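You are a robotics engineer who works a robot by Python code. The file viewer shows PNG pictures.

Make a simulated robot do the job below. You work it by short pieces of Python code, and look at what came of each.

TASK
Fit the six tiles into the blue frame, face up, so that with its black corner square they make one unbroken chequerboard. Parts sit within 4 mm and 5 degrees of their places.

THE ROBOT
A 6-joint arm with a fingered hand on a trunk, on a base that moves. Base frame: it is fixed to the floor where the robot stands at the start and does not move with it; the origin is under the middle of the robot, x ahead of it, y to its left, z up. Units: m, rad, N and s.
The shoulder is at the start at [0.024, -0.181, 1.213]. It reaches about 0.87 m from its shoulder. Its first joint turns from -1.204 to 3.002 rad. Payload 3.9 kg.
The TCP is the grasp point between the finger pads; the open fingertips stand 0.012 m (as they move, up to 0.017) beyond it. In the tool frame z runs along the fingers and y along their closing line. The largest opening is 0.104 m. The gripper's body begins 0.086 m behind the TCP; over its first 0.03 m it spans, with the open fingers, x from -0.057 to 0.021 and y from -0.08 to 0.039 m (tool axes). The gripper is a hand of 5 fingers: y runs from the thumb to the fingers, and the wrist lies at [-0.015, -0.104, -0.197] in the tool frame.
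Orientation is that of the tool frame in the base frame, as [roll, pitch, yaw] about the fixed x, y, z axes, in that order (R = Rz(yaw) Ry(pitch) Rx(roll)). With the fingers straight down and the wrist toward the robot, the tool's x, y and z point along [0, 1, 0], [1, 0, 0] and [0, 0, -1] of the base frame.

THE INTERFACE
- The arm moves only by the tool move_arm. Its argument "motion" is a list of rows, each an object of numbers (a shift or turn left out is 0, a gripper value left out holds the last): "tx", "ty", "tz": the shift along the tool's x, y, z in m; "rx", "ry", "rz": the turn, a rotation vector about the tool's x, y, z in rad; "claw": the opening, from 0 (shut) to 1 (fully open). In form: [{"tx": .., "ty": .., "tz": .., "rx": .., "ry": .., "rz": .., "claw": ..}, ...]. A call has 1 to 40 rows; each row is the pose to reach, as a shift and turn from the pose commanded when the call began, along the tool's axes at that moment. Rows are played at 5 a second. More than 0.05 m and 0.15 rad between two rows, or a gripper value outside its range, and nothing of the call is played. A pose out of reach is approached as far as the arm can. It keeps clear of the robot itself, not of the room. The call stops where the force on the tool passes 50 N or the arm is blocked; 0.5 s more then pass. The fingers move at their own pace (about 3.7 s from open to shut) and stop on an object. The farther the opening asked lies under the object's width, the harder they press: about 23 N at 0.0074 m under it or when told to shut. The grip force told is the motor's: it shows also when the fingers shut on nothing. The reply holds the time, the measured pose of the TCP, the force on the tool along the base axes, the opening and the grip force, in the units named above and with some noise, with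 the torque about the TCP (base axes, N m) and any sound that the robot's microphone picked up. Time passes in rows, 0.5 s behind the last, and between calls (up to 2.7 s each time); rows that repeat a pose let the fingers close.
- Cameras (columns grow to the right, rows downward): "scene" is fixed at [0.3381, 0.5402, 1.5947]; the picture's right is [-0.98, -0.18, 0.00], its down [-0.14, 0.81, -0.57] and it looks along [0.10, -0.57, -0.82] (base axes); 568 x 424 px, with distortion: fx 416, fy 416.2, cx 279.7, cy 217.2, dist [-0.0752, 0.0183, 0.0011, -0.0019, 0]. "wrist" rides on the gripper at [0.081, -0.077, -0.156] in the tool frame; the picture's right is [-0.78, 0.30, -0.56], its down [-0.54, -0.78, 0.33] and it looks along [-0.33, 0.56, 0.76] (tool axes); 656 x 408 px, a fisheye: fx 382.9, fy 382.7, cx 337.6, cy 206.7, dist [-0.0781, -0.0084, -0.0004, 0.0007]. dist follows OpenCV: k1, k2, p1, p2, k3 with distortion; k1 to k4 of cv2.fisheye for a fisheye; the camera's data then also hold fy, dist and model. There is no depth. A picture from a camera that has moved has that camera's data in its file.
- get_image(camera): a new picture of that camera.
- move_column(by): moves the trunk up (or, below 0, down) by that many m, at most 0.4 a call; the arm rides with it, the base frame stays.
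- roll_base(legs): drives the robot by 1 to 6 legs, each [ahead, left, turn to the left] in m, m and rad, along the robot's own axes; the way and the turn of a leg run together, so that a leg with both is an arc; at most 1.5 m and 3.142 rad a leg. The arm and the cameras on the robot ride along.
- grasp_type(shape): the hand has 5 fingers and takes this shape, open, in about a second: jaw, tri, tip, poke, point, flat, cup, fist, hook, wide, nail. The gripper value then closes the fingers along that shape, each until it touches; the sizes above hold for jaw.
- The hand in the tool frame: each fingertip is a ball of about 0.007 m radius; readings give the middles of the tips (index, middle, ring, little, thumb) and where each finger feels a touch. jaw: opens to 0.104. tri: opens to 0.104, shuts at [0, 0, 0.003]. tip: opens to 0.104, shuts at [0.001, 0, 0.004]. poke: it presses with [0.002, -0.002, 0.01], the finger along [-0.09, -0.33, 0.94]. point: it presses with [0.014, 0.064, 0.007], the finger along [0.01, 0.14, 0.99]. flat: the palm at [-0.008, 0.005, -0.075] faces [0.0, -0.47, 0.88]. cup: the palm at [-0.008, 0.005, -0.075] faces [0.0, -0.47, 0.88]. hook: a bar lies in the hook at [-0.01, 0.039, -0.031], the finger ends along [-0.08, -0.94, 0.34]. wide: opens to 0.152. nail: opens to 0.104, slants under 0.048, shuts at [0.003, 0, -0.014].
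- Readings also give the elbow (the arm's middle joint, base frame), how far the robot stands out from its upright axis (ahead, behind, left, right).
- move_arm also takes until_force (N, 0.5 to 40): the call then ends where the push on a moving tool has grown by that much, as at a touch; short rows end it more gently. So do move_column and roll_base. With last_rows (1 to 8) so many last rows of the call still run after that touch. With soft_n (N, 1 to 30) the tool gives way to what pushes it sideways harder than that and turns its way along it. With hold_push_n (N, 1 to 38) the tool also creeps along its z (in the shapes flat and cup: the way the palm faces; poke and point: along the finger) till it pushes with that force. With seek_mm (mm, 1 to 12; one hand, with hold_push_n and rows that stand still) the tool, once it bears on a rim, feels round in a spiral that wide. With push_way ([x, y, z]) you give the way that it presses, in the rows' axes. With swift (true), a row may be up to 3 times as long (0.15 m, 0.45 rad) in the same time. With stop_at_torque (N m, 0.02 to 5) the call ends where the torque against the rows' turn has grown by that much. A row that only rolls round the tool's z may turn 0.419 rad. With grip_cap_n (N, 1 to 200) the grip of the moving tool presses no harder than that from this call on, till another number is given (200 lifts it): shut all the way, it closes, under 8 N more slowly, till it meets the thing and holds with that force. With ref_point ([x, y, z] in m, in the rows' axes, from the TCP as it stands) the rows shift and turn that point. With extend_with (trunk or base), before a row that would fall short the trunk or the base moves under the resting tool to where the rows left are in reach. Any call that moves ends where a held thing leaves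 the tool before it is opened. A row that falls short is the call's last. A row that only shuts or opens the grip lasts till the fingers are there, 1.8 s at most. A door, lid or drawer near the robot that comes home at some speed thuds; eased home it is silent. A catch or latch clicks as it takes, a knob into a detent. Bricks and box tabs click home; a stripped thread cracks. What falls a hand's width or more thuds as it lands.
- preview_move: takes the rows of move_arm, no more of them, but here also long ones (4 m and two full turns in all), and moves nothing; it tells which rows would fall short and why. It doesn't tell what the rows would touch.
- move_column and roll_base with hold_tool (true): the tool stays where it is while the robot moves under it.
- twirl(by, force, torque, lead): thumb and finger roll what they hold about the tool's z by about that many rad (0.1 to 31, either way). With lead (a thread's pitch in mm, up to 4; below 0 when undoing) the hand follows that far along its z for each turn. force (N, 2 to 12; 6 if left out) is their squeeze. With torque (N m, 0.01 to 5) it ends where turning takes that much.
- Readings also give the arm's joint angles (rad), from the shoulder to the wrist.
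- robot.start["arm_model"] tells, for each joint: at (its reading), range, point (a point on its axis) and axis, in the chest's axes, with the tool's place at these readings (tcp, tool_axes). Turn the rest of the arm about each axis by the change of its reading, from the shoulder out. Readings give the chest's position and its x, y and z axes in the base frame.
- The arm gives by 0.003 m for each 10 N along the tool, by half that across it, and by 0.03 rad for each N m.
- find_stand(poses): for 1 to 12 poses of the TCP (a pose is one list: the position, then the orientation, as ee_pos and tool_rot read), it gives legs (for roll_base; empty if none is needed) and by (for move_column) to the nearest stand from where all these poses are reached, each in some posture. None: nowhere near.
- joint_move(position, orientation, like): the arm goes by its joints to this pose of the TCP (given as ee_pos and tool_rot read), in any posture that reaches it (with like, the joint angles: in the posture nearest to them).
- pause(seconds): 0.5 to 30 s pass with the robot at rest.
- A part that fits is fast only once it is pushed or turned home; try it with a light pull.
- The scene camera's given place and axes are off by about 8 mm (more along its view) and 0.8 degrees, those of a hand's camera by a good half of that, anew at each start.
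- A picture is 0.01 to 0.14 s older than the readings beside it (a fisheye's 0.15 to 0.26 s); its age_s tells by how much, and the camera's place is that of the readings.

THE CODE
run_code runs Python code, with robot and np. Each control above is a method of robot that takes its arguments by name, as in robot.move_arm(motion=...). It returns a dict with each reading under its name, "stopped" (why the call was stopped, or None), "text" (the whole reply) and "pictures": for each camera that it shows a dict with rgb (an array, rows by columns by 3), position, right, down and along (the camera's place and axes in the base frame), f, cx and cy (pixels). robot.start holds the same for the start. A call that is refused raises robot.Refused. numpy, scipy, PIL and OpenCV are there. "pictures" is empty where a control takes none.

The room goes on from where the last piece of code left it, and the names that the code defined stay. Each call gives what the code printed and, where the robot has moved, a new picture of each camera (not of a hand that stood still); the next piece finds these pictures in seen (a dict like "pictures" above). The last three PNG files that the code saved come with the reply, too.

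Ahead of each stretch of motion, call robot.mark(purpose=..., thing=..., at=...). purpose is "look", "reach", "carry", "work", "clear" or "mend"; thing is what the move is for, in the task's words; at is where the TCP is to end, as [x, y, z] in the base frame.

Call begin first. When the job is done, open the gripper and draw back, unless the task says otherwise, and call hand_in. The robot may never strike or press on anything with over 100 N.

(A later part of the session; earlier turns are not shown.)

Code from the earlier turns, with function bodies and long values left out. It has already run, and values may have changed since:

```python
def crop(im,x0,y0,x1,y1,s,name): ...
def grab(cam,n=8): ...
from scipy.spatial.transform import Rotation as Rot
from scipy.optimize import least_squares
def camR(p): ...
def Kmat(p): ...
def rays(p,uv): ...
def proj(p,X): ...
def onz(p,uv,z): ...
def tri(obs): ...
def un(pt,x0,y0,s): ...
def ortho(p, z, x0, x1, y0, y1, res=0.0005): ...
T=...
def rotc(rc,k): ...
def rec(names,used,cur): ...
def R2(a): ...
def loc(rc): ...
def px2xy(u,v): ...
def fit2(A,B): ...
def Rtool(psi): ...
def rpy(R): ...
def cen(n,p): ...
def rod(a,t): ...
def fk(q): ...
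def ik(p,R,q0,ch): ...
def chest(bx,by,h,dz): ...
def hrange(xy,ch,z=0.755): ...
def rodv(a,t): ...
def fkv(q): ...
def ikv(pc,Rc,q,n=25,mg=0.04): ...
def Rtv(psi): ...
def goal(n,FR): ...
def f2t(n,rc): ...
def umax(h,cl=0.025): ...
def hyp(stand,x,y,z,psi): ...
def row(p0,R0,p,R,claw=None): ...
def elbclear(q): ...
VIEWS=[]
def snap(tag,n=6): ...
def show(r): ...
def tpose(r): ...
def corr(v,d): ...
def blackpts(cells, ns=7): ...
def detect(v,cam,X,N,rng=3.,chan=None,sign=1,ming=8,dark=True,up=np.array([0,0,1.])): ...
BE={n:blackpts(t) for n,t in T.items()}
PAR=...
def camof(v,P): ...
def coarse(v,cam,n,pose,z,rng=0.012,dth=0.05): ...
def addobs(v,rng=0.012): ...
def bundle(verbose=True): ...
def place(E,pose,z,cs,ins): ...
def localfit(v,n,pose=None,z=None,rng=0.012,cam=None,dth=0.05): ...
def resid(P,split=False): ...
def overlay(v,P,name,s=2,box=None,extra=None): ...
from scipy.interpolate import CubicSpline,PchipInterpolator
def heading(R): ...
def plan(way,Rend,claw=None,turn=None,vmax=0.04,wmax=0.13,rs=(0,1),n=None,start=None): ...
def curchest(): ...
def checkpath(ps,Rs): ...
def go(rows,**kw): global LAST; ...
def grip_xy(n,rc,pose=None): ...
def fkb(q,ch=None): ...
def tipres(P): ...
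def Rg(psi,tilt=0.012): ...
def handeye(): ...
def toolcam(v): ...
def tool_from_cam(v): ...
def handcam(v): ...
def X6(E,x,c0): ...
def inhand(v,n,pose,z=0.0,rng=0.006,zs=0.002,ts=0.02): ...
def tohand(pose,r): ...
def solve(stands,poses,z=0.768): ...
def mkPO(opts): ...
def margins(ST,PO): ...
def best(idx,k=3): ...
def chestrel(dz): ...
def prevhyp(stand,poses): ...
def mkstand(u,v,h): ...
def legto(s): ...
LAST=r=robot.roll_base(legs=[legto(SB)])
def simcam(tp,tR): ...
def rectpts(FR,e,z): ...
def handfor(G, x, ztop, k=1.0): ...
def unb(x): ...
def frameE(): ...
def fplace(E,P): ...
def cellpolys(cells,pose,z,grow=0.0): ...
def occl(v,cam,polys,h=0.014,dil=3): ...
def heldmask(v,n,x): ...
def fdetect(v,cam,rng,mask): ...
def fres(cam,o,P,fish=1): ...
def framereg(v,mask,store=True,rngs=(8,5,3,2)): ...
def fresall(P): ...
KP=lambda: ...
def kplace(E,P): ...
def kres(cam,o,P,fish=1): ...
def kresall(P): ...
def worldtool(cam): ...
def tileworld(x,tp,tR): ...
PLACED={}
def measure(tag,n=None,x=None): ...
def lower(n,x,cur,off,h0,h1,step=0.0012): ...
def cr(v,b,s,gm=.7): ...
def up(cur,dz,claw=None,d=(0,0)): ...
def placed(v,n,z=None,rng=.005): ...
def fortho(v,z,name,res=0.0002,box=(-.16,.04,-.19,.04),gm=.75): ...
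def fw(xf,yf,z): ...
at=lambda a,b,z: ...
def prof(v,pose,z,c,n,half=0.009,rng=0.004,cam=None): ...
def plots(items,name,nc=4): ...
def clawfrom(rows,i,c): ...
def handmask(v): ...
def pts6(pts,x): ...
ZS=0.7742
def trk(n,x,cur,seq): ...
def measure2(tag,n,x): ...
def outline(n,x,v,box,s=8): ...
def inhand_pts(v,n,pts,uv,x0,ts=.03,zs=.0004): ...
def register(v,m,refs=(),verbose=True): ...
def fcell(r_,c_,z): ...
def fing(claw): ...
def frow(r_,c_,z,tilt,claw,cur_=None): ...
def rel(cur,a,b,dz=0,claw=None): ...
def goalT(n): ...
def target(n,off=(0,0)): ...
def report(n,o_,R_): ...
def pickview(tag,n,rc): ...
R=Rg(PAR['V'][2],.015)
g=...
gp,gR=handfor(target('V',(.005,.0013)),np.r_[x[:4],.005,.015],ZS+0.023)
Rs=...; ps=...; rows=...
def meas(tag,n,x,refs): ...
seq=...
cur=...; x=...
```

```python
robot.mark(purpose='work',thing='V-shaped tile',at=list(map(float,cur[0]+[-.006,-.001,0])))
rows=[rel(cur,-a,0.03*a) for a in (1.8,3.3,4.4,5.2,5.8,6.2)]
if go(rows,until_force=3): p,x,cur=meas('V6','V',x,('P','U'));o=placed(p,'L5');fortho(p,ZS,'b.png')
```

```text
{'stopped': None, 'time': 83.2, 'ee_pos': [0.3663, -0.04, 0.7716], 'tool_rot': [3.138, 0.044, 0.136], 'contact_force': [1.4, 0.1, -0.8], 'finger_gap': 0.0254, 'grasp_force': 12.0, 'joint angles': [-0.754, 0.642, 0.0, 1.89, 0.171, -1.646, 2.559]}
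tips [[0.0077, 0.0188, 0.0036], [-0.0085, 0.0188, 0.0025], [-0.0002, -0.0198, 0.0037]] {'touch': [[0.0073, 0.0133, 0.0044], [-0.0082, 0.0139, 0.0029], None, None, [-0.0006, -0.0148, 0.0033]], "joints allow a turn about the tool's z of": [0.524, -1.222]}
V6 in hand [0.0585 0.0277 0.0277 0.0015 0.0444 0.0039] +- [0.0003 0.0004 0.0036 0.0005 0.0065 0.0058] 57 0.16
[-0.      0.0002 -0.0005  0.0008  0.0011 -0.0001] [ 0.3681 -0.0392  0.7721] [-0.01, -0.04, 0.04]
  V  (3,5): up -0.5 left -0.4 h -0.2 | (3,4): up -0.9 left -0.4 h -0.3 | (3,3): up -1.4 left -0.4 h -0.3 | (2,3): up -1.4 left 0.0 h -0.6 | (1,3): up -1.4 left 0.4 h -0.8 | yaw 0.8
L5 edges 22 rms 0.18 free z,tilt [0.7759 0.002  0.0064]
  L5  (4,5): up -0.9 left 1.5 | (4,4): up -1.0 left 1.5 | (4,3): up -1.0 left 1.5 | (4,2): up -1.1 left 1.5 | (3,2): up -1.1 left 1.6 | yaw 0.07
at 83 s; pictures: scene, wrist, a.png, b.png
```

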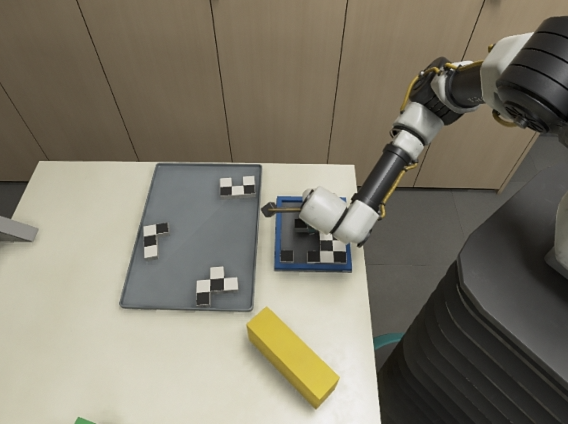

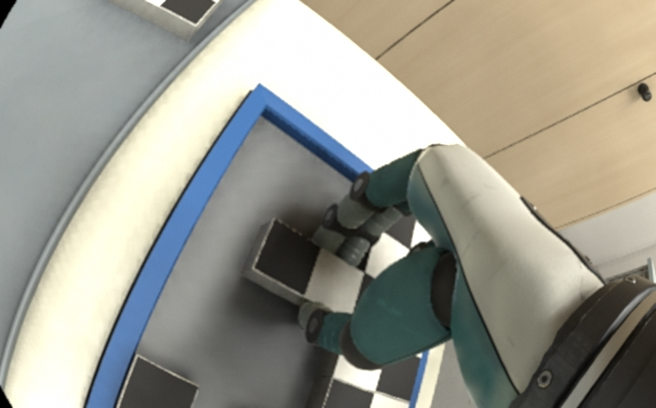

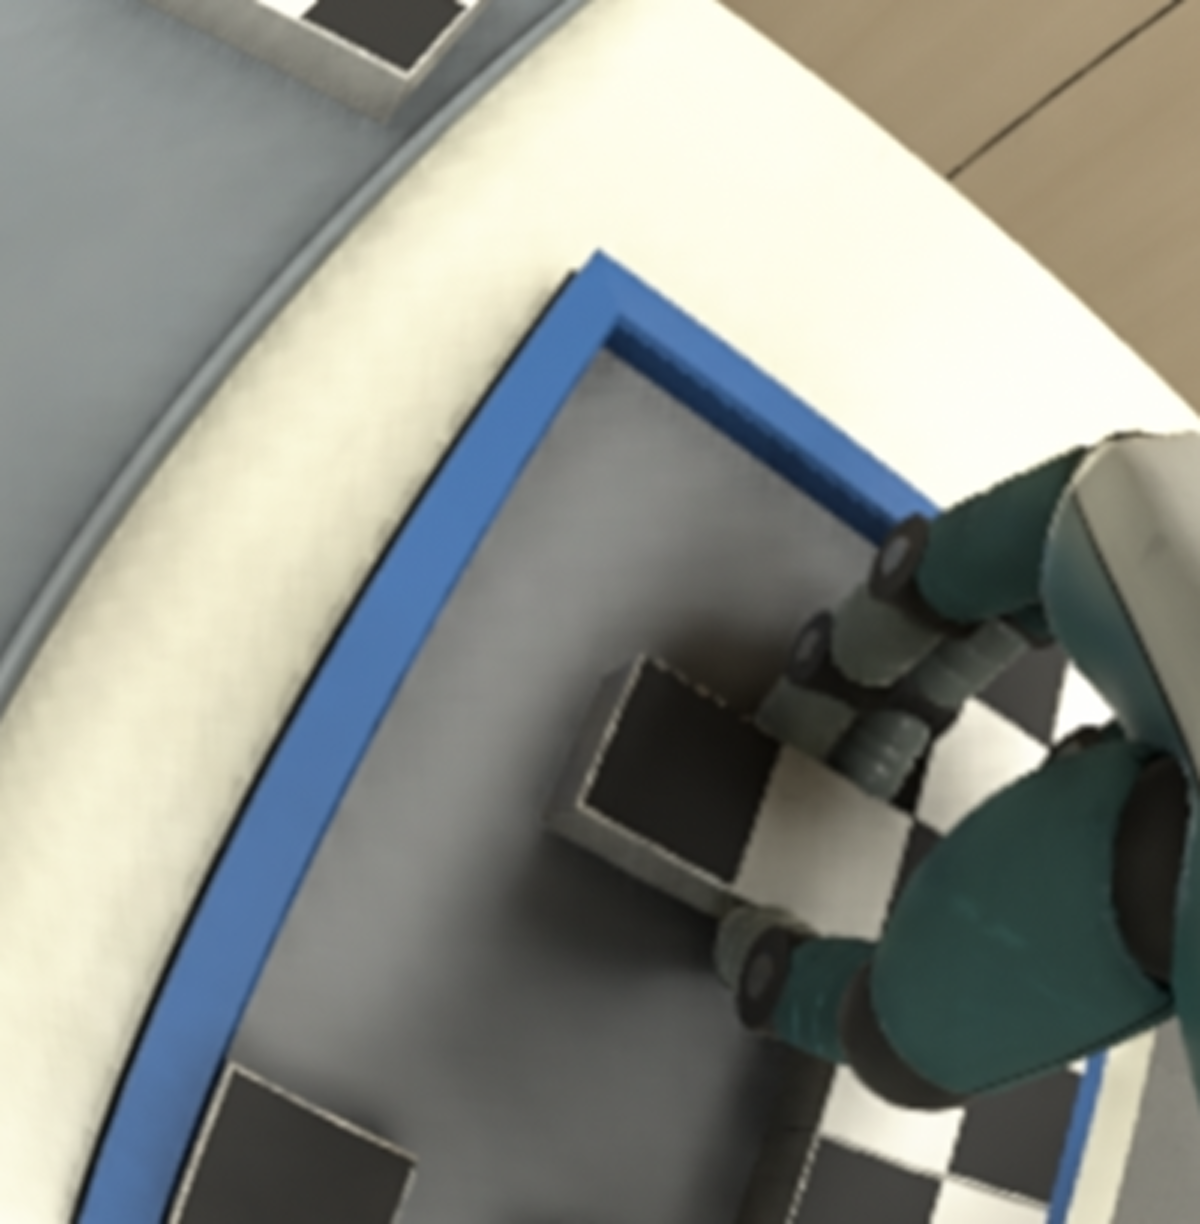

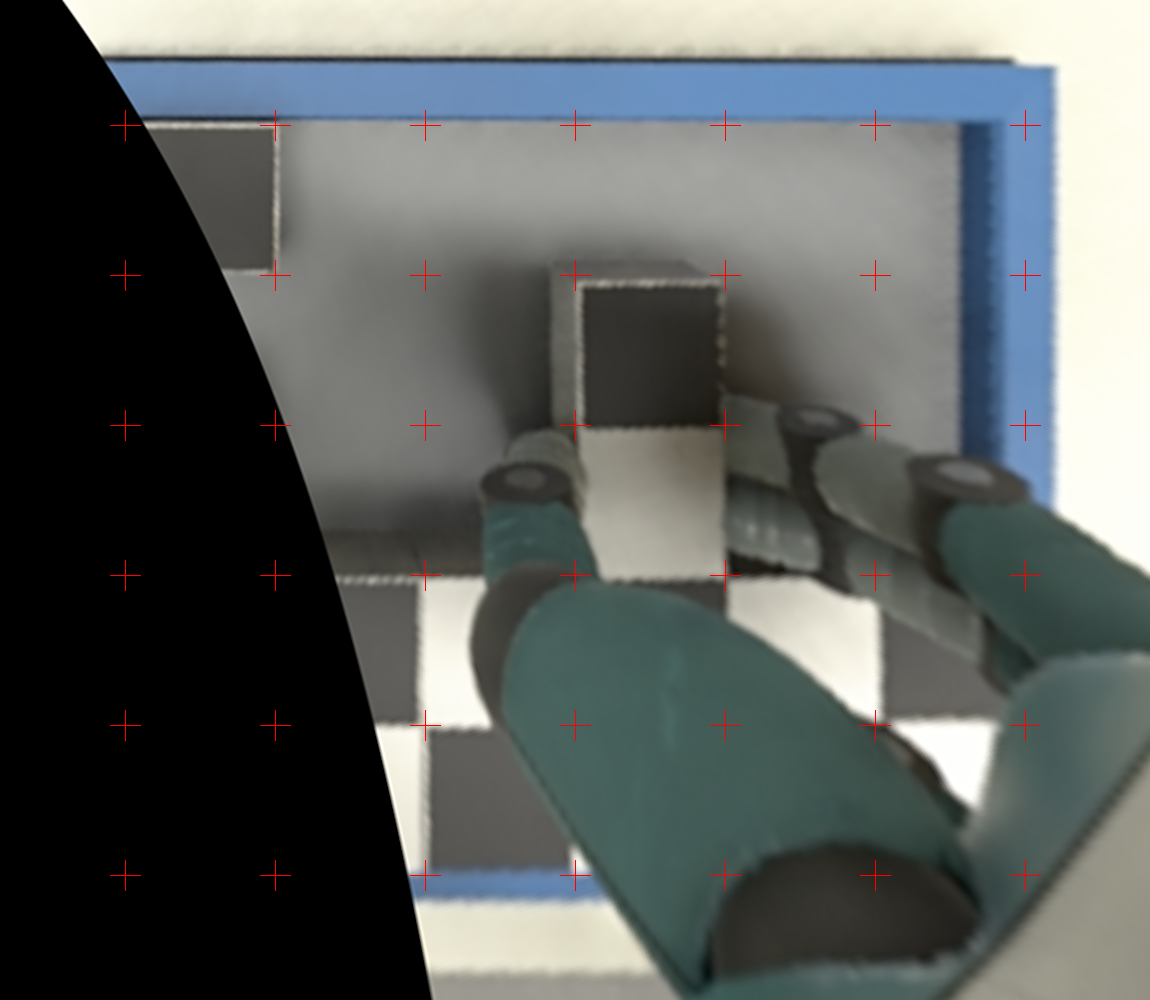

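```python
PLACED['L5']=o['pose'].copy()
c2=(cur[0],rod([0,0,1],-0.025)@cur[1])
robot.mark(purpose='clear',thing='V-shaped tile',at=list(map(float,cur[0]+[0,0.01,.035])))
rows=[rel(c2,-.7,0.1),rel(c2,-.9,0.2),rel(c2,-.2,0.2),rel(c2,-.2,.2,0,0.40),rel(c2,0.5,0.2,6),rel(c2,1,1,20),rel(c2,2,10,34)]
if go(rows):
    PLACED['V']=goalT('V');p=snap('V7',8);cur=register(p,handmask(p),('P','U'),False);o5=placed(p,'L5');o=placed(p,'V');fortho(p,ZS,'b.png')
```

```text
{'stopped': None, 'time': 85.5, 'ee_pos': [0.3658, -0.0297, 0.8063], 'tool_rot': [3.14, 0.044, 0.137], 'contact_force': [-0.1, -0.1, -1.0], 'finger_gap': 0.0418, 'grasp_force': 0.1, 'joint angles': [-0.819, 0.749, 0.0, 2.032, 0.265, -1.717, 2.656]}
tips [[0.0088, 0.0276, 0.0031], [-0.0086, 0.0284, 0.0034], [-0.0001, -0.0295, 0.0028]] {"joints allow a turn about the tool's z of": [0.349, -0.873]}
L5 edges 25 rms 0.16 free z,tilt [0.7746 0.0044 0.0192]
  L5  (4,5): up -0.3 left 1.5 | (4,4): up -0.4 left 1.5 | (4,3): up -0.5 left 1.5 | (4,2): up -0.6 left 1.5 | (3,2): up -0.6 left 1.6 | yaw 0.2
V edges 84 rms 0.19 free z,tilt [ 0.7739 -0.0049  0.0038]
  V  (3,5): up -1.9 left 0.4 | (3,4): up -1.8 left 0.4 | (3,3): up -1.7 left 0.4 | (2,3): up -1.7 left 0.3 | (1,3): up -1.7 left 0.2 | yaw -0.2
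at 86 s; pictures: scene, wrist, b.png
```

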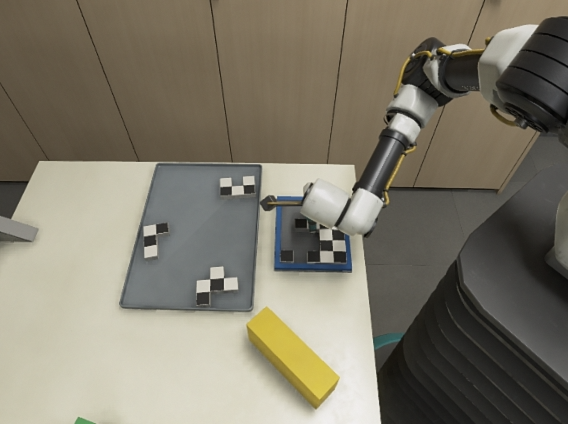

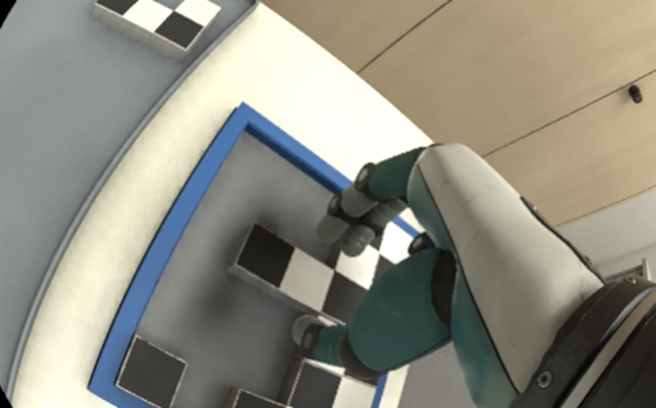

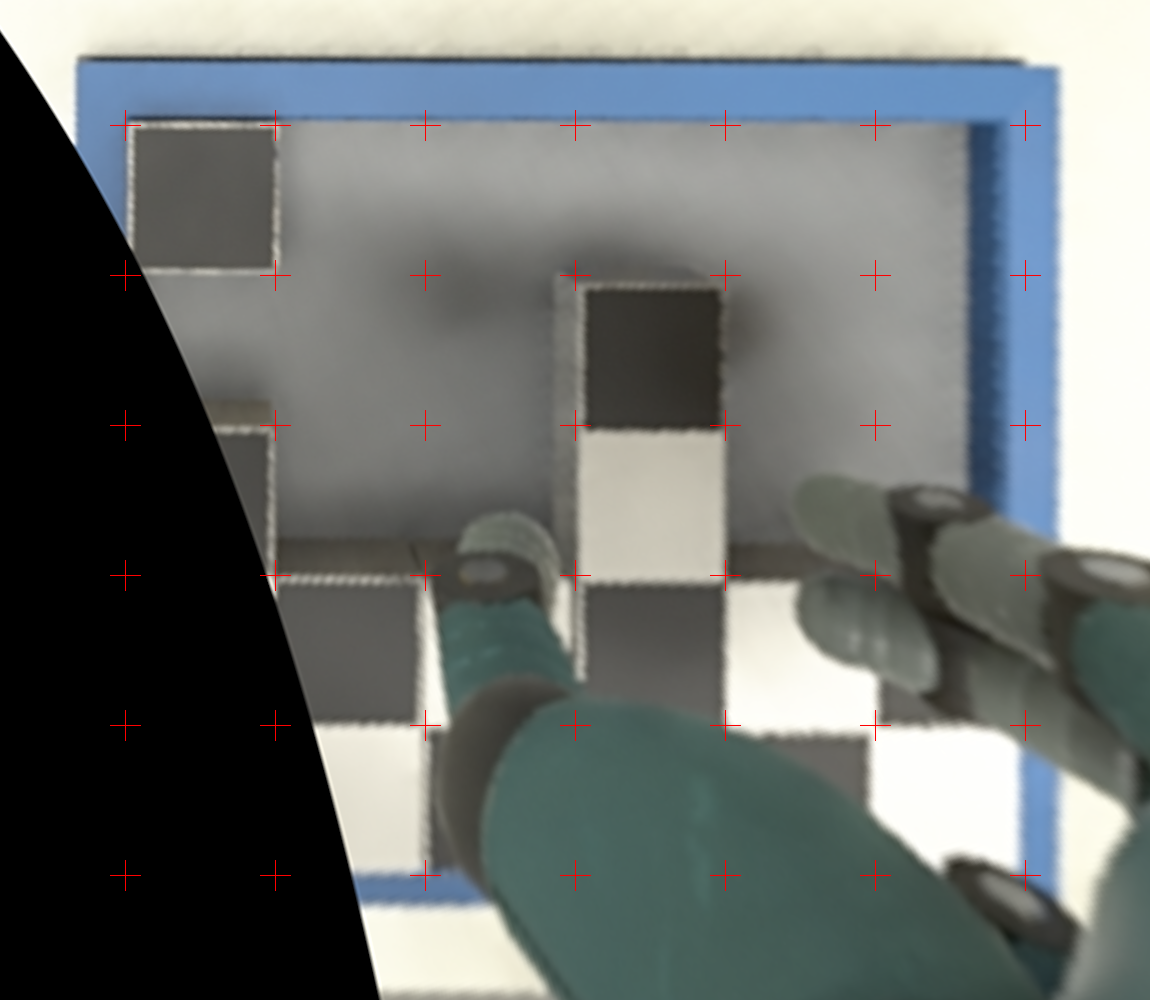

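```python
PLACED['V']=o['pose'].copy();PLACED['L5']=o5['pose'].copy()
g=grip_xy('F',(.86,.5));R=Rg(PAR['F'][2]+np.pi/2,.012);print(g)
tn=PAR['F'][2]+np.pi/2-heading(cur[1])
rows,ps,Rs=plan([[0.43,0.01,0.815],[0.53,0.11,0.812],[g[0],g[1],0.798]],R,claw=0.72,start=cur,turn=tn,vmax=.045,wmax=.148);checkpath(ps,Rs);print(len(rows),tn)
robot.mark(purpose='reach',thing='F-shaped tile',at=[float(g[0]),float(g[1]),0.7695])
if go(rows): p,cur,g=pickview('F1','F',(.86,.5))
```

```text
[0.54957086 0.13894432]
q min [-1.12  0.73  1.2  -2.83 -1.69  2.    0.  ] max [-0.815  2.17   2.011  0.246 -0.107  2.972  0.38 ] end [-1.12  2.17  1.2  -2.45 -0.72  2.97  0.37]
32 3.2733335342536325
NOT MOVED would fall short: row 20, 21, 22, 23, 24, 25, 26, 27, 28, 29 (row 20: joint 6 at its end (1 is at the shoulder); short by 0.005 m and 0.07 rad; another posture of the arm reaches the last pose; with extend_with the robot looks for a place from which the rows are in reach)
fingertips at the last pose, as now bent (base frame): [[0.533, 0.166, 0.795], [0.551, 0.17, 0.795], [0.576, 0.14, 0.854], [0.587, 0.142, 0.86], [0.557, 0.113, 0.795]]
at 86 s; pictures: scene, wrist
```

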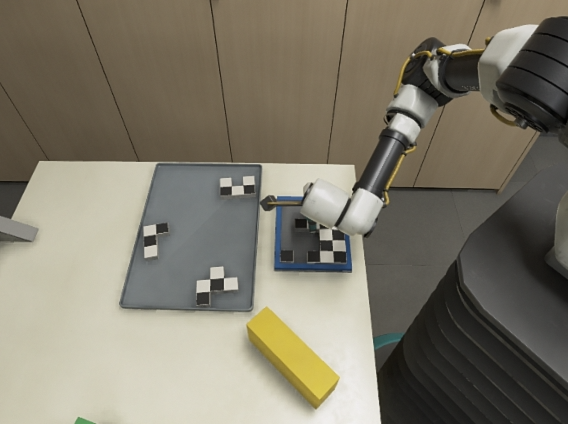

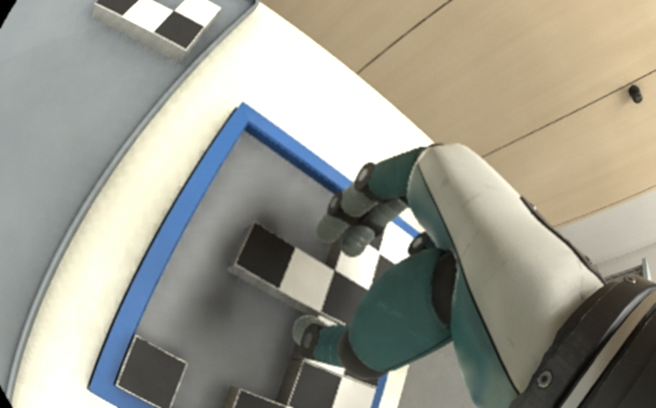

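```python
def plan2(way,ts,Rend,turn,claw=None,start=None,wmax=.147,vmax=.047):
    p0,R0=start;f=PchipInterpolator(np.r_[0,ts],np.array([p0]+[np.array(w,float) for w in way]))
    rest=Rot.from_matrix((rod([0,0,1],turn)@R0).T@Rend).as_rotvec()
    for N in range(4,41):
        w=np.minimum(1,np.minimum(np.arange(1,N+1),np.arange(N,0,-1))/3);s=np.cumsum(w)/w.sum();ps=f(s)
        if (abs(turn)+np.linalg.norm(rest))/w.sum()<=wmax and np.linalg.norm(np.diff(np.r_[[p0],ps],axis=0),axis=1).max()<=vmax: break
    Rs=[rod([0,0,1],turn*a)@R0@Rot.from_rotvec(rest*a).as_matrix() for a in s]
    return [row(p0,R0,a,b,claw) for a,b in zip(ps,Rs)],ps,Rs
rows,ps,Rs=plan2([[0.46,0.065,0.812],[0.535,0.13,0.812],[g[0],g[1],0.798]],[.28,.55,1],R,tn,0.72,cur);checkpath(ps,Rs);print(len(rows))
if go(rows): p,cur,g=pickview('F1','F',(.86,.5))
```

```text
q min [-0.79  0.62  1.2  -0.14 -1.7  -1.53  0.  ] max [-0.058  1.058  2.005  1.714 -0.411  2.591  0.   ] end [-0.06  0.92  1.2   1.66 -1.18 -1.53  0.  ]
25
NOT MOVED would fall short: row 24, 25 (row 24: joint 6 at its end (1 is at the shoulder); short by 0.002 m and 1.868 rad; another posture of the arm reaches the last pose; with extend_with the robot looks for a place from which the rows are in reach)
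fingertips at the last pose, as now bent (base frame): [[0.533, 0.166, 0.795], [0.551, 0.17, 0.795], [0.576, 0.14, 0.854], [0.587, 0.142, 0.86], [0.557, 0.113, 0.795]]
at 86 s; pictures: scene, wrist
```

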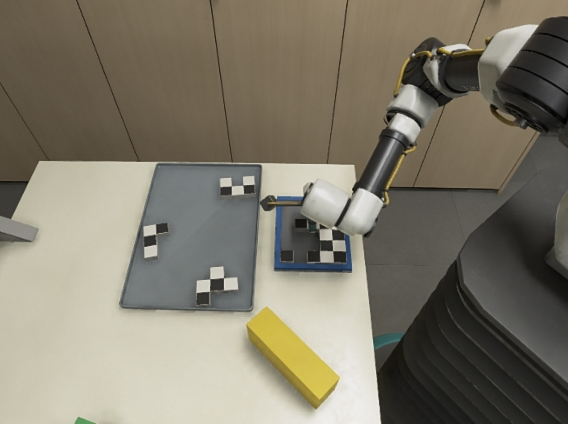

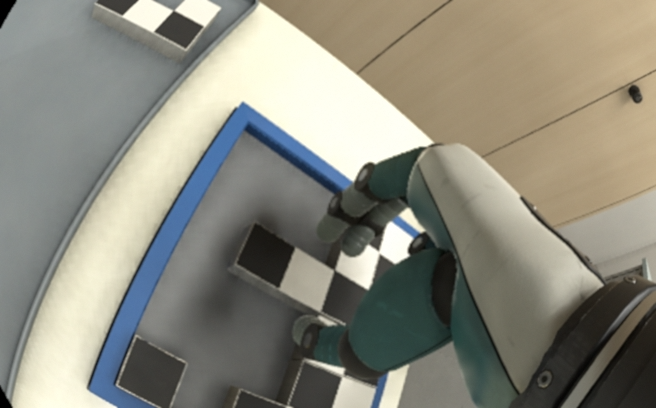

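```python
def unwrap(rows):
    prev=np.zeros(3)
    for r_ in rows:
        v=np.array([r_['rx'],r_['ry'],r_['rz']]);a=np.linalg.norm(v)
        if a>1:
            w=v*(a-2*np.pi)/a
            if np.linalg.norm(w-prev)<np.linalg.norm(v-prev): v=w
        r_['rx'],r_['ry'],r_['rz']=map(float,v);prev=v
    return rows
if go(unwrap(rows)): p,cur,g=pickview('F1','F',(.86,.5))
```

```text
{'stopped': None, 'time': 91.0, 'ee_pos': [0.5505, 0.1416, 0.7975], 'tool_rot': [3.125, 0.0, -2.874], 'contact_force': [-1.4, -0.8, 0.3], 'finger_gap': 0.074, 'grasp_force': 0.0, 'joint angles': [-0.082, 0.935, 0.0, 1.239, 1.674, -1.166, -1.506]}
tips [[0.0091, 0.0451, 0.0037], [-0.0092, 0.0445, 0.0038], [-0.0006, -0.0464, 0.0033]] {"joints allow a turn about the tool's z of": [0.698, -1.571]}
F1 82 0.26 [ 0.0006  0.0001 -0.0002 -0.0004  0.0004  0.     -0.0003 -0.0001  0.0069] tool [0.5502 0.1417 0.7978] to grip (ahead,left) [-0.0027  0.0014] dyaw 0.0025
at 91 s; pictures: scene, wrist, a.png
```

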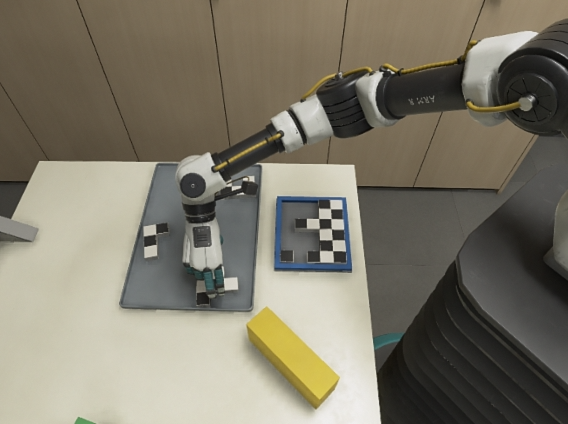

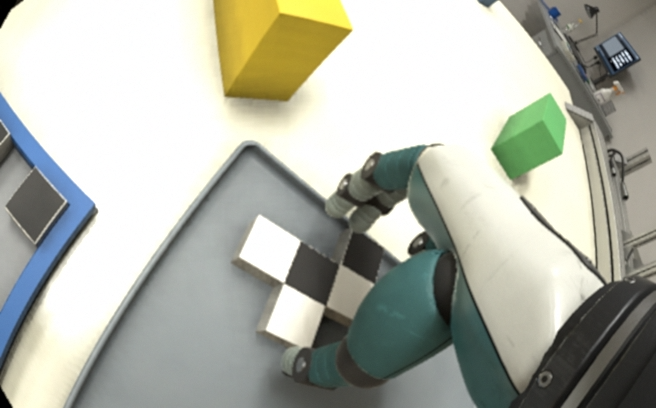

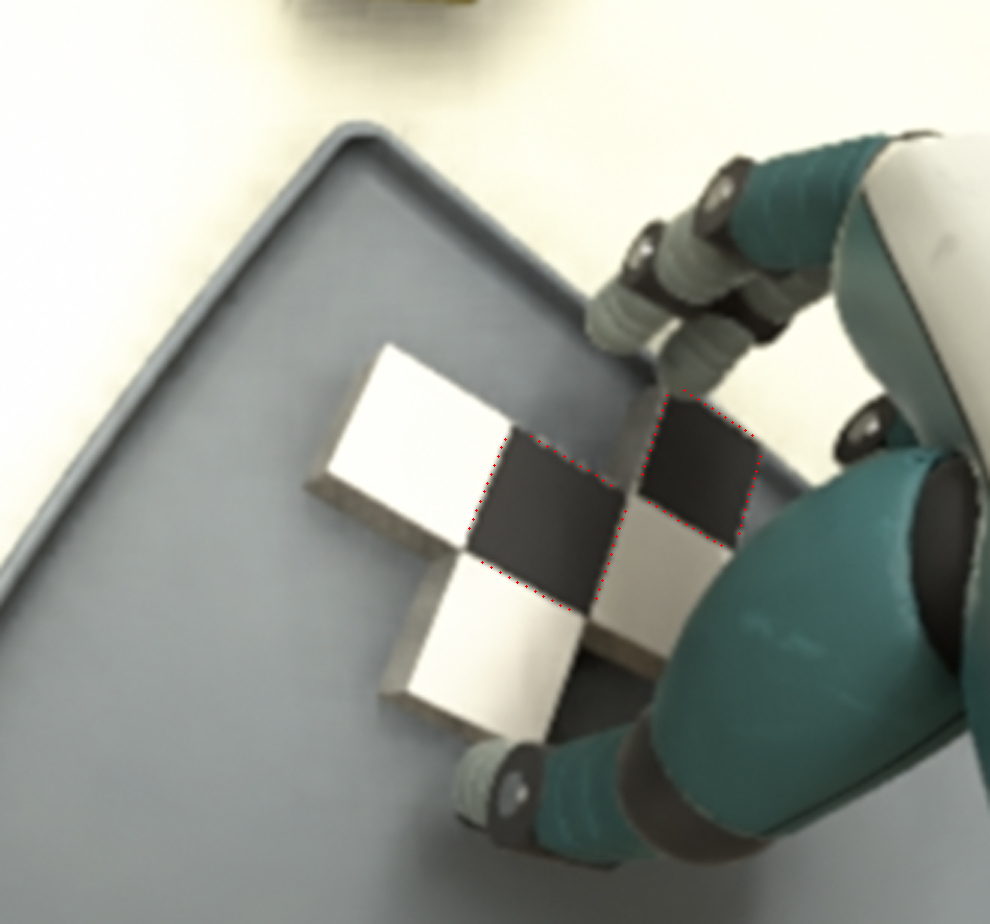

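```python
R=Rg(PAR['F'][2]+np.pi/2,.012)
rows,ps,Rs=plan([[g[0],g[1],0.787],[g[0],g[1],0.7697]],R,start=cur,vmax=0.006)
if go(rows,until_force=3) and not LAST['stopped']:
    p,cur,g=pickview('F2','F',(.86,.5));d=cur[1].T@(np.r_[g,.7695]-cur[0]);b={'ty':float(d[1]),'tz':float(d[2])};print(d)
    go([dict(b,claw=0.64),dict(b,claw=0.42),dict(b,claw=0.42)],grip_cap_n=8);p=snap('F3');x=inhand(p,'F',tohand(PAR['F'],LAST),.0002);crop(p['rgb'],130,100,460,408,3,'a.png')
```

```text
{'stopped': None, 'time': 93.4, 'ee_pos': [0.5493, 0.1371, 0.7698], 'tool_rot': [3.141, -0.001, -2.872], 'contact_force': [1.1, 0.4, -0.6], 'finger_gap': 0.074, 'grasp_force': 0.0, 'joint angles': [-0.016, 0.86, 0.0, 1.126, 1.599, -1.192, -1.573]}
tips [[0.0091, 0.0451, 0.0037], [-0.0092, 0.0445, 0.0038], [-0.0006, -0.0464, 0.0033]] {"joints allow a turn about the tool's z of": [4.363, -0.698]}
F2 56 0.27 [ 0.0001  0.0001  0.0012 -0.0005 -0.0002 -0.0005 -0.0002 -0.0004 -0.0045] tool [0.5491 0.1375 0.7684] to grip (ahead,left) [ 0.0009 -0.0003] dyaw 0.0006
[-0.0003279   0.00085834 -0.00114308]
{'stopped': None, 'time': 95.1, 'ee_pos': [0.5485, 0.1385, 0.7716], 'tool_rot': [3.139, -0.001, -2.872], 'contact_force': [-0.4, -0.2, -0.7], 'finger_gap': 0.0546, 'grasp_force': 8.0, 'joint angles': [-0.019, 0.862, 0.0, 1.134, 1.599, -1.19, -1.567]}
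tips [[0.009, 0.0359, 0.0033], [-0.0086, 0.0353, 0.0031], [0.0009, -0.0348, 0.0028]] {'mean force': [-0.17, -0.22, -0.11], 'touch': [[0.0092, 0.0298, 0.0038], [-0.0073, 0.0294, 0.0046], None, None, [-0.0005, -0.0289, 0.0026]], "joints allow a turn about the tool's z of": [4.538, -0.698]}
F3 in hand [ 0.0455 -0.0361 -1.5716 -0.0005 -0.0037 -0.0066] +- [0.0005 0.0005 0.0034 0.001  0.0099 0.0062] 53 0.25
at 95 s; pictures: scene, wrist, a.png
```

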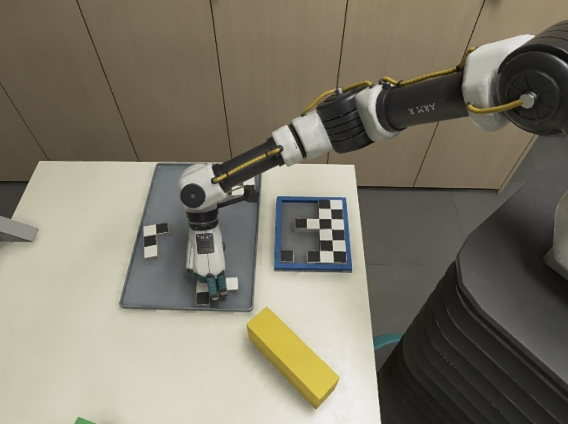

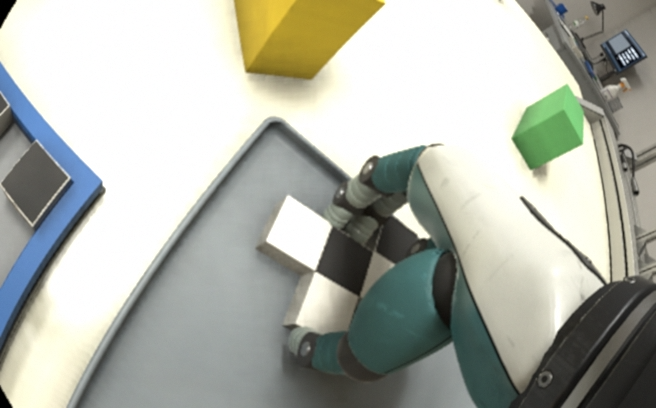

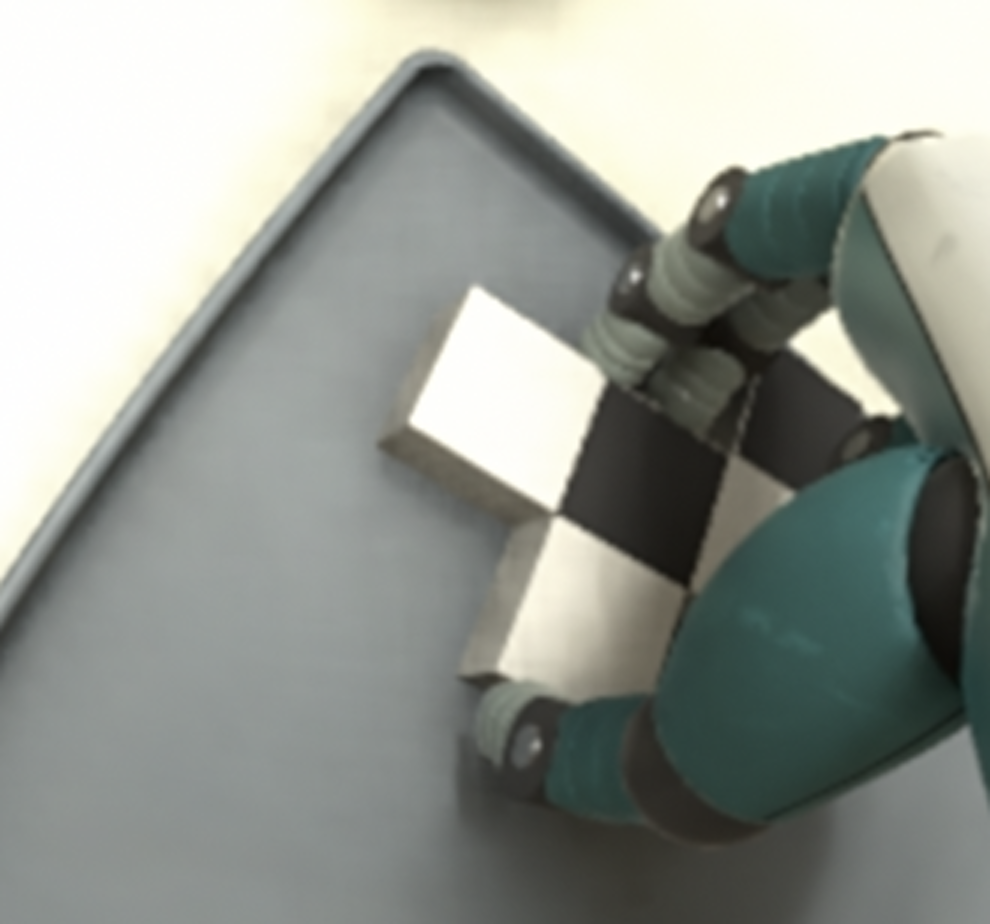

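```python
WE={}
for n in T:
    E=blackpts({k:1-b for k,b in T[n].items()},11);WE[n]=E[E[:,4]==0]
INSW=0.0006
def X6w(E,x,c0=(0,0)):
    X,N=place(E,x[:3],x[3],.03,INSW);Rt=Rot.from_rotvec([x[4],x[5],0]).as_matrix();c=np.r_[c0,x[3]];return (X-c)@Rt.T+c,N@Rt.T
for t_,n in [('low','F'),('F1','F'),('F2','F'),('V4','U')]:
    v=[v for v in VIEWS if v['tag']==t_][0];cam=camof(v,PAR);o=localfit(v,n,rng=.003)
    X,N=place(WE[n],o['pose'],PAR['ztray'][0],.03,INSW);d,nn,ok=detect(v,cam,X,N,2.5,None,-1,10,False);r_=((proj(cam,X)-d)*nn).sum(1)-PAR['bias'][1]
    near=((cam['position']-X)*N).sum(1)>0;print(t_,[('n' if near[i] else 'f',float(r_[i:i+11][ok[i:i+11]].mean().round(2))) for i in range(0,len(X),11) if ok[i:i+11].sum()>3])
def inhand(v,n,pose,z=0.0,rng=0.006,zs=0.002,ts=0.02):
    cam=handcam(v);o=localfit(v,n,pose,z,rng,cam);x=np.r_[o['pose'],z,0,0,PAR['bias'][1],-PAR['bias'][1]]
    for it in range(3):
        X,N=X6(BE[n],x,[0,0]);d,nn,ok=detect(v,cam,X,N,3 if it==0 else 2);E=BE[n][ok];d=d[ok];nn=nn[ok]
        X,N=X6w(WE[n],x);d2,n2,ok=detect(v,cam,X,N,4 if it==0 else 2,None,-1,10,False);E2=WE[n][ok];d2=d2[ok];n2=n2[ok]
        s=least_squares(lambda x:np.r_[((proj(cam,X6(E,x,[0,0])[0])-d)*nn).sum(1)+x[6],.7*(((proj(cam,X6w(E2,x)[0])-d2)*n2).sum(1)+x[7]),(x[3]-z)/zs*.4,x[4:6]/ts*.4,(x[6:]-PAR['bias'][1]*np.array([1,-1]))/.15*.4],x,loss='soft_l1',f_scale=.4,x_scale='jac');x=s.x
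    sd=np.sqrt(np.diag(np.linalg.inv(s.jac.T@s.jac)))*.4
    print(v['tag'],'in hand',x.round(4),'+-',sd[:6].round(4),len(E),len(E2),np.sqrt(np.mean(s.fun**2)).round(2));return x[:6]
v=VIEWS[-2];c_=worldtool(camof(v,PAR));print(c_[0],rpy(c_[1]));inhand(v,'F',tohand(PAR['F'],v['r']),.001)
x=inhand(p,'F',x[:3],.0002)
```

```text
low [('f', 0.26), ('n', -0.37), ('n', -0.25), ('f', 0.19)]
F1 [('n', -0.06), ('f', 0.47), ('n', -0.54), ('n', 0.31), ('n', -0.23), ('f', 0.05), ('n', -0.01)]
F2 [('f', 0.82), ('n', -0.55), ('n', 0.26), ('n', -0.39), ('f', 0.24), ('n', -0.18)]
V4 [('n', -0.65), ('f', 0.28), ('f', 0.28), ('n', -0.4), ('f', 0.22)]
[0.54908494 0.13747471 0.76835725] [ 3.14062406 -0.00352138 -2.87439932]
F2 in hand [ 0.0461 -0.0348 -1.5731  0.0011 -0.0114 -0.0068 -0.3447  0.4239] +- [0.0002 0.0002 0.002  0.0004 0.004  0.0038] 56 63 0.22
F3 in hand [ 0.0453 -0.036  -1.5752 -0.0003 -0.002  -0.0103 -0.4306  0.3642] +- [0.0003 0.0003 0.0021 0.0005 0.0048 0.0043] 53 48 0.23
at 95 s; pictures: none, as the robot has not moved
```

```python
gp,gR=handfor(target('F',(-.0004,0)),np.r_[x[:4],.0,.005],ZS+0.022);print(gp,rpy(gR))
cur=(cur[0]+[0,0.001,.0012],cur[1]);tn=heading(gR)-heading(cur[1])
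c1=(cur[0]+[0,0,.02],cur[1])
rows,ps,Rs=plan2([[0.547,0.137,0.803],[0.535,0.13,0.81],[0.47,0.08,0.81],gp],[.1,.42,.7,1],gR,tn,None,c1,wmax=.135)
ps=np.r_[[cur[0]+[0,0,.004],cur[0]+[0,0,.012],c1[0]],ps];Rs=[cur[1]]*3+Rs;checkpath(ps,Rs)
rows=unwrap([row(*cur,a,b) for a,b in zip(ps,Rs)]);print(len(rows),tn)
robot.mark(purpose='carry',thing='F-shaped tile',at=list(map(float,fcell(.86,.5,.781))))
if go(rows): p,x,cur=meas('F4','F',x,('P','U','V'))
```

```text
[0.38946371 0.04089785 0.79647141] [3.13659265 0.         0.15216283]
q min [-0.63  0.46  1.1  -0.16 -1.85 -1.58  0.  ] max [ 0.006  1.066  1.912  1.704 -0.406  2.405  0.   ] end [-0.52  0.46  1.9  -0.02 -1.85  2.4   0.  ]
30 -3.256619747275567
{'stopped': None, 'time': 102.4, 'ee_pos': [0.3882, 0.0418, 0.7976], 'tool_rot': [3.139, 0.002, 0.158], 'contact_force': [-0.3, 0.4, -1.2], 'finger_gap': 0.0547, 'grasp_force': 7.6, 'joint angles': [-0.524, 0.466, 0.0, 1.922, -0.021, -1.857, 2.405]}
tips [[0.009, 0.0359, 0.0033], [-0.0097, 0.0348, 0.0041], [0.0009, -0.0348, 0.0028]] {'touch': [[0.0078, 0.0303, 0.004], [-0.0096, 0.0294, 0.004], None, None, [-0.0001, -0.0292, 0.0034]], "joints allow a turn about the tool's z of": [0.349, -1.745]}
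F4 in hand [ 0.0456 -0.0366 -1.5741 -0.0009  0.0003 -0.0026 -0.4195  0.3795] +- [0.0003 0.0003 0.0031 0.0006 0.0065 0.0046] 52 15 0.21
[ 0.0014  0.0012 -0.001   0.0024  0.0036 -0.0004] [0.3884 0.0403 0.7979] [0.0, 0.0, -0.03]
  F  (2,2): up -1.9 left -0.9 h 23.7 | (2,1): up -2.1 left -0.9 h 23.3 | (1,1): up -2.1 left -0.7 h 23.0 | (1,0): up -2.2 left -0.7 h 22.6 | (0,1): up -2.1 left -0.6 h 22.8 | yaw 0.32
at 102 s; pictures: scene, wrist, a.png
```

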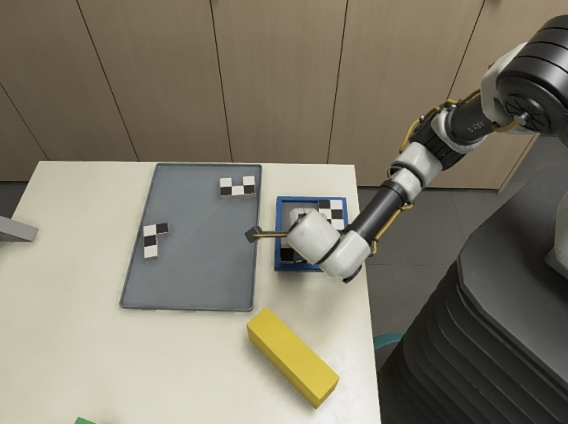

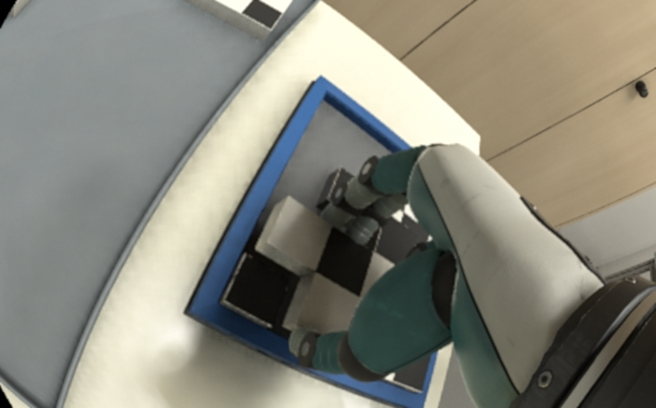

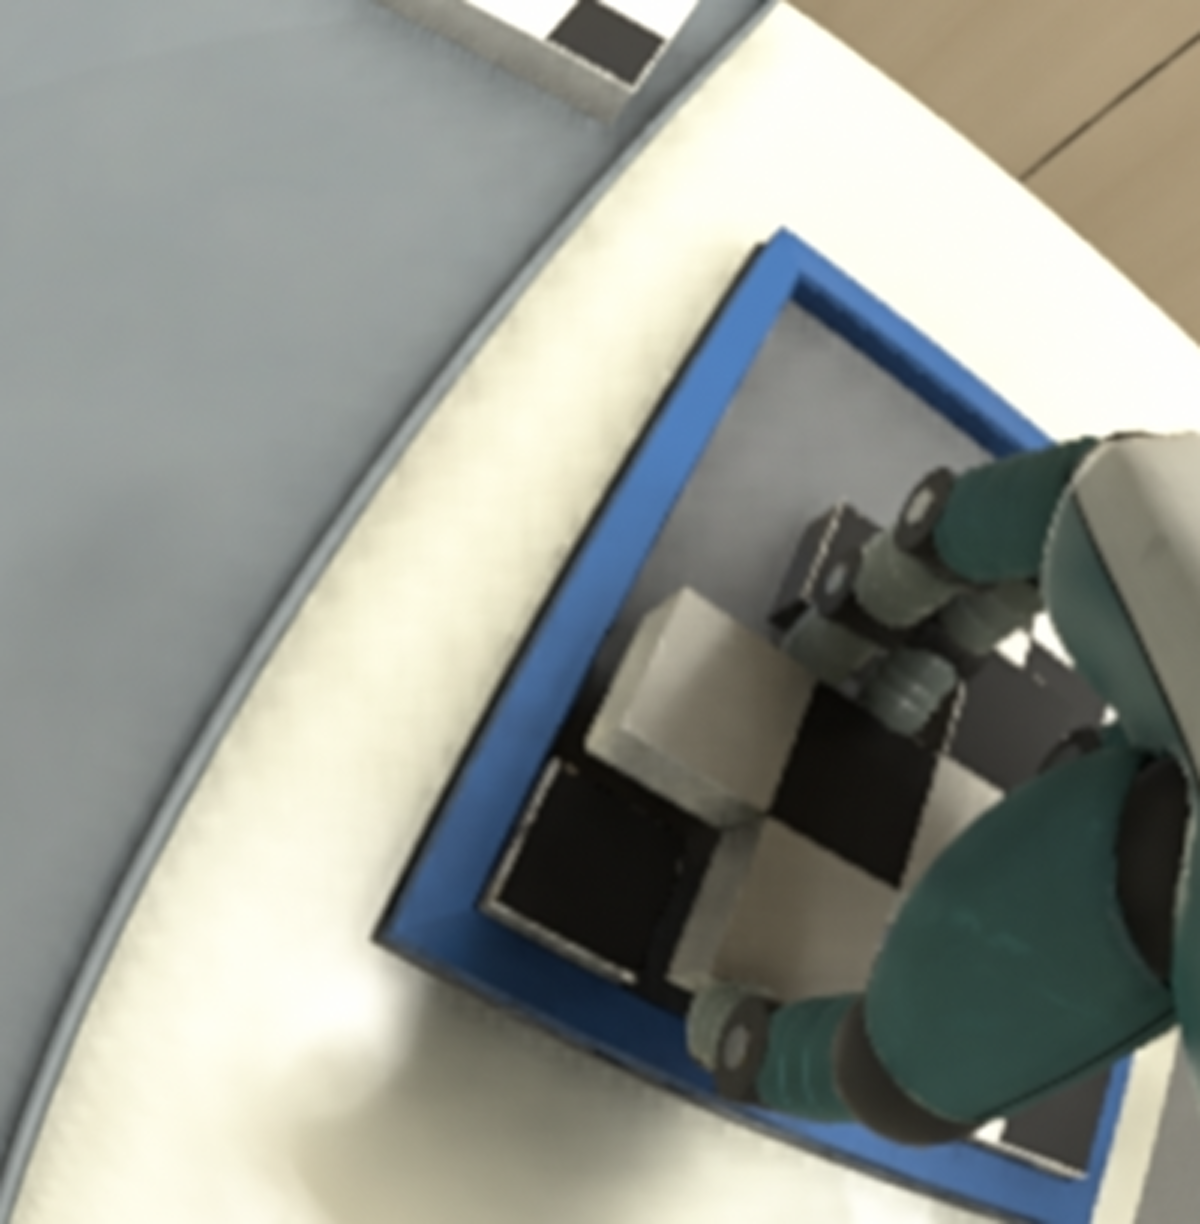

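```python
TB=np.array([0.0,-0.002])
seq=[(-1,-.3,20.5),(-.4,-.1,18.5),(-.4,-.1,18)]
if go(trk('F',unb(x),cur,seq)): p,x,cur=meas('F5','F',x,('P','U','V'))
```

```text
{'stopped': None, 'time': 103.0, 'ee_pos': [0.3913, 0.0422, 0.7934], 'tool_rot': [-3.135, 0.001, 0.148], 'contact_force': [-0.1, 0.6, -0.5], 'finger_gap': 0.0547, 'grasp_force': 7.7, 'joint angles': [-0.518, 0.473, 0.0, 1.906, -0.003, -1.841, 2.414]}
tips [[0.009, 0.0359, 0.0033], [-0.0097, 0.0348, 0.0041], [0.0009, -0.0348, 0.0028]] {'touch': [[0.0086, 0.0305, 0.0037], [-0.0092, 0.03, 0.0037], None, None, [0.0003, -0.0284, 0.0025]], "joints allow a turn about the tool's z of": [0.524, -1.745]}
F5 in hand [ 0.0457 -0.0367 -1.575  -0.0013 -0.0023 -0.006  -0.3974  0.3588] +- [0.0003 0.0003 0.0031 0.0006 0.0064 0.0043] 52 19 0.2
[ 0.0011  0.0009 -0.0008  0.0027  0.0046  0.0008] [0.3904 0.0401 0.7941] [0.01, -0.03, -0.02]
  F  (2,2): up -0.6 left -1.2 h 18.8 | (2,1): up -0.4 left -1.2 h 18.7 | (1,1): up -0.5 left -1.4 h 18.6 | (1,0): up -0.3 left -1.4 h 18.5 | (0,1): up -0.5 left -1.5 h 18.5 | yaw -0.23
at 103 s; pictures: scene, wrist, a.png
```

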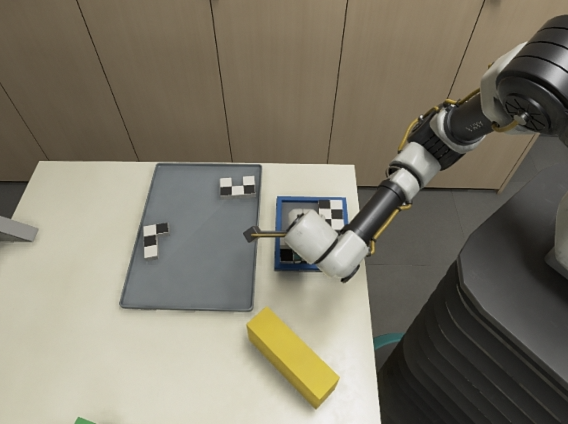

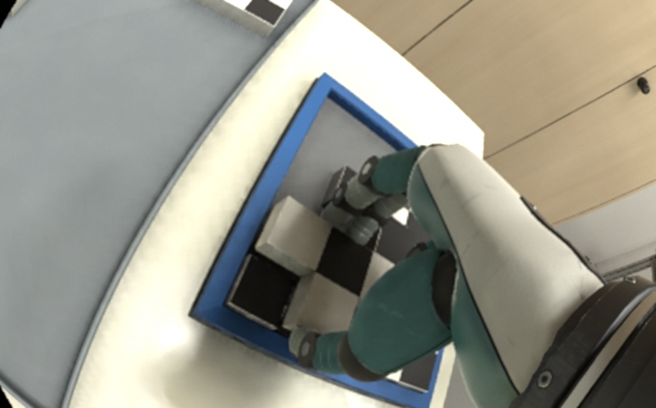

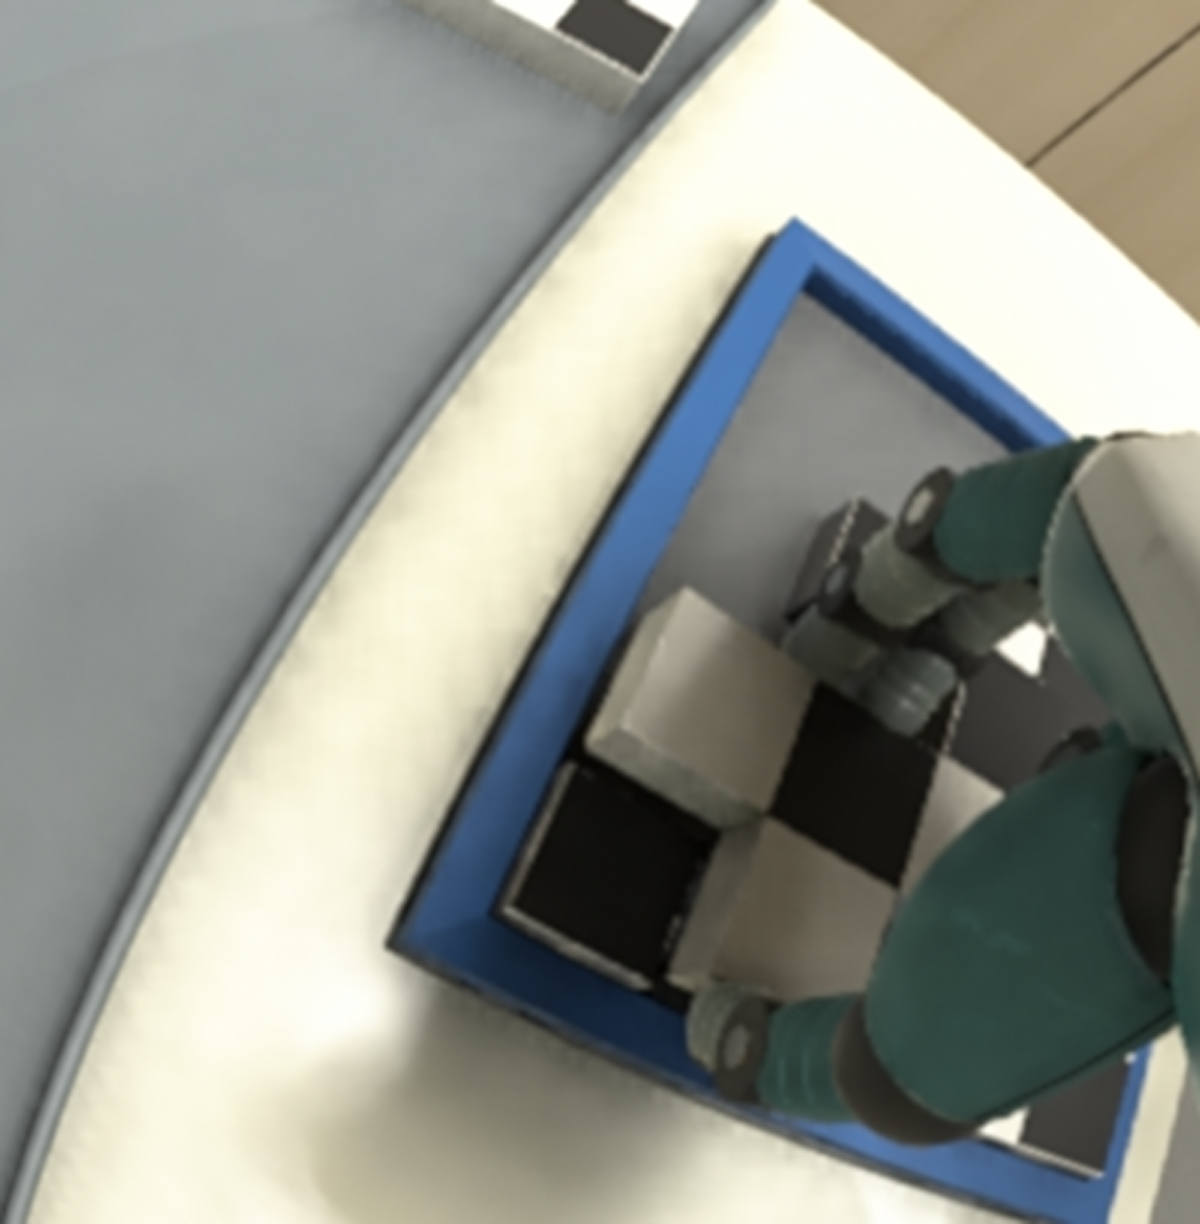

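```python
fortho(p,ZS,'a.png',0.00008,(-.05,.03,-.05,.03),.5);fortho(p,ZS+0.003,'b.png',0.00008,(-.05,.03,-.05,.03),.5)
cur=register(p,p['m2'],('P','U','V'))
```

```text
view [ 0.0011  0.0009 -0.0008  0.0027  0.0046  0.0008] 251 0.18 tool [0.3904 0.0401 0.7941] [-3.1397  0.001   0.148 ]
{(1, 0): [(0, 49, -0.3), (3, 67, -0.3)], (-1, 0): [(1, 1, 0.8)], (0, 1): [(0, 1, 0.0), (3, 48, 0.2)], (0, -1): [(0, 26, -0.1), (1, 33, 0.4), (2, 26, 0.1)]}
at 103 s; pictures: a.png, b.png
```

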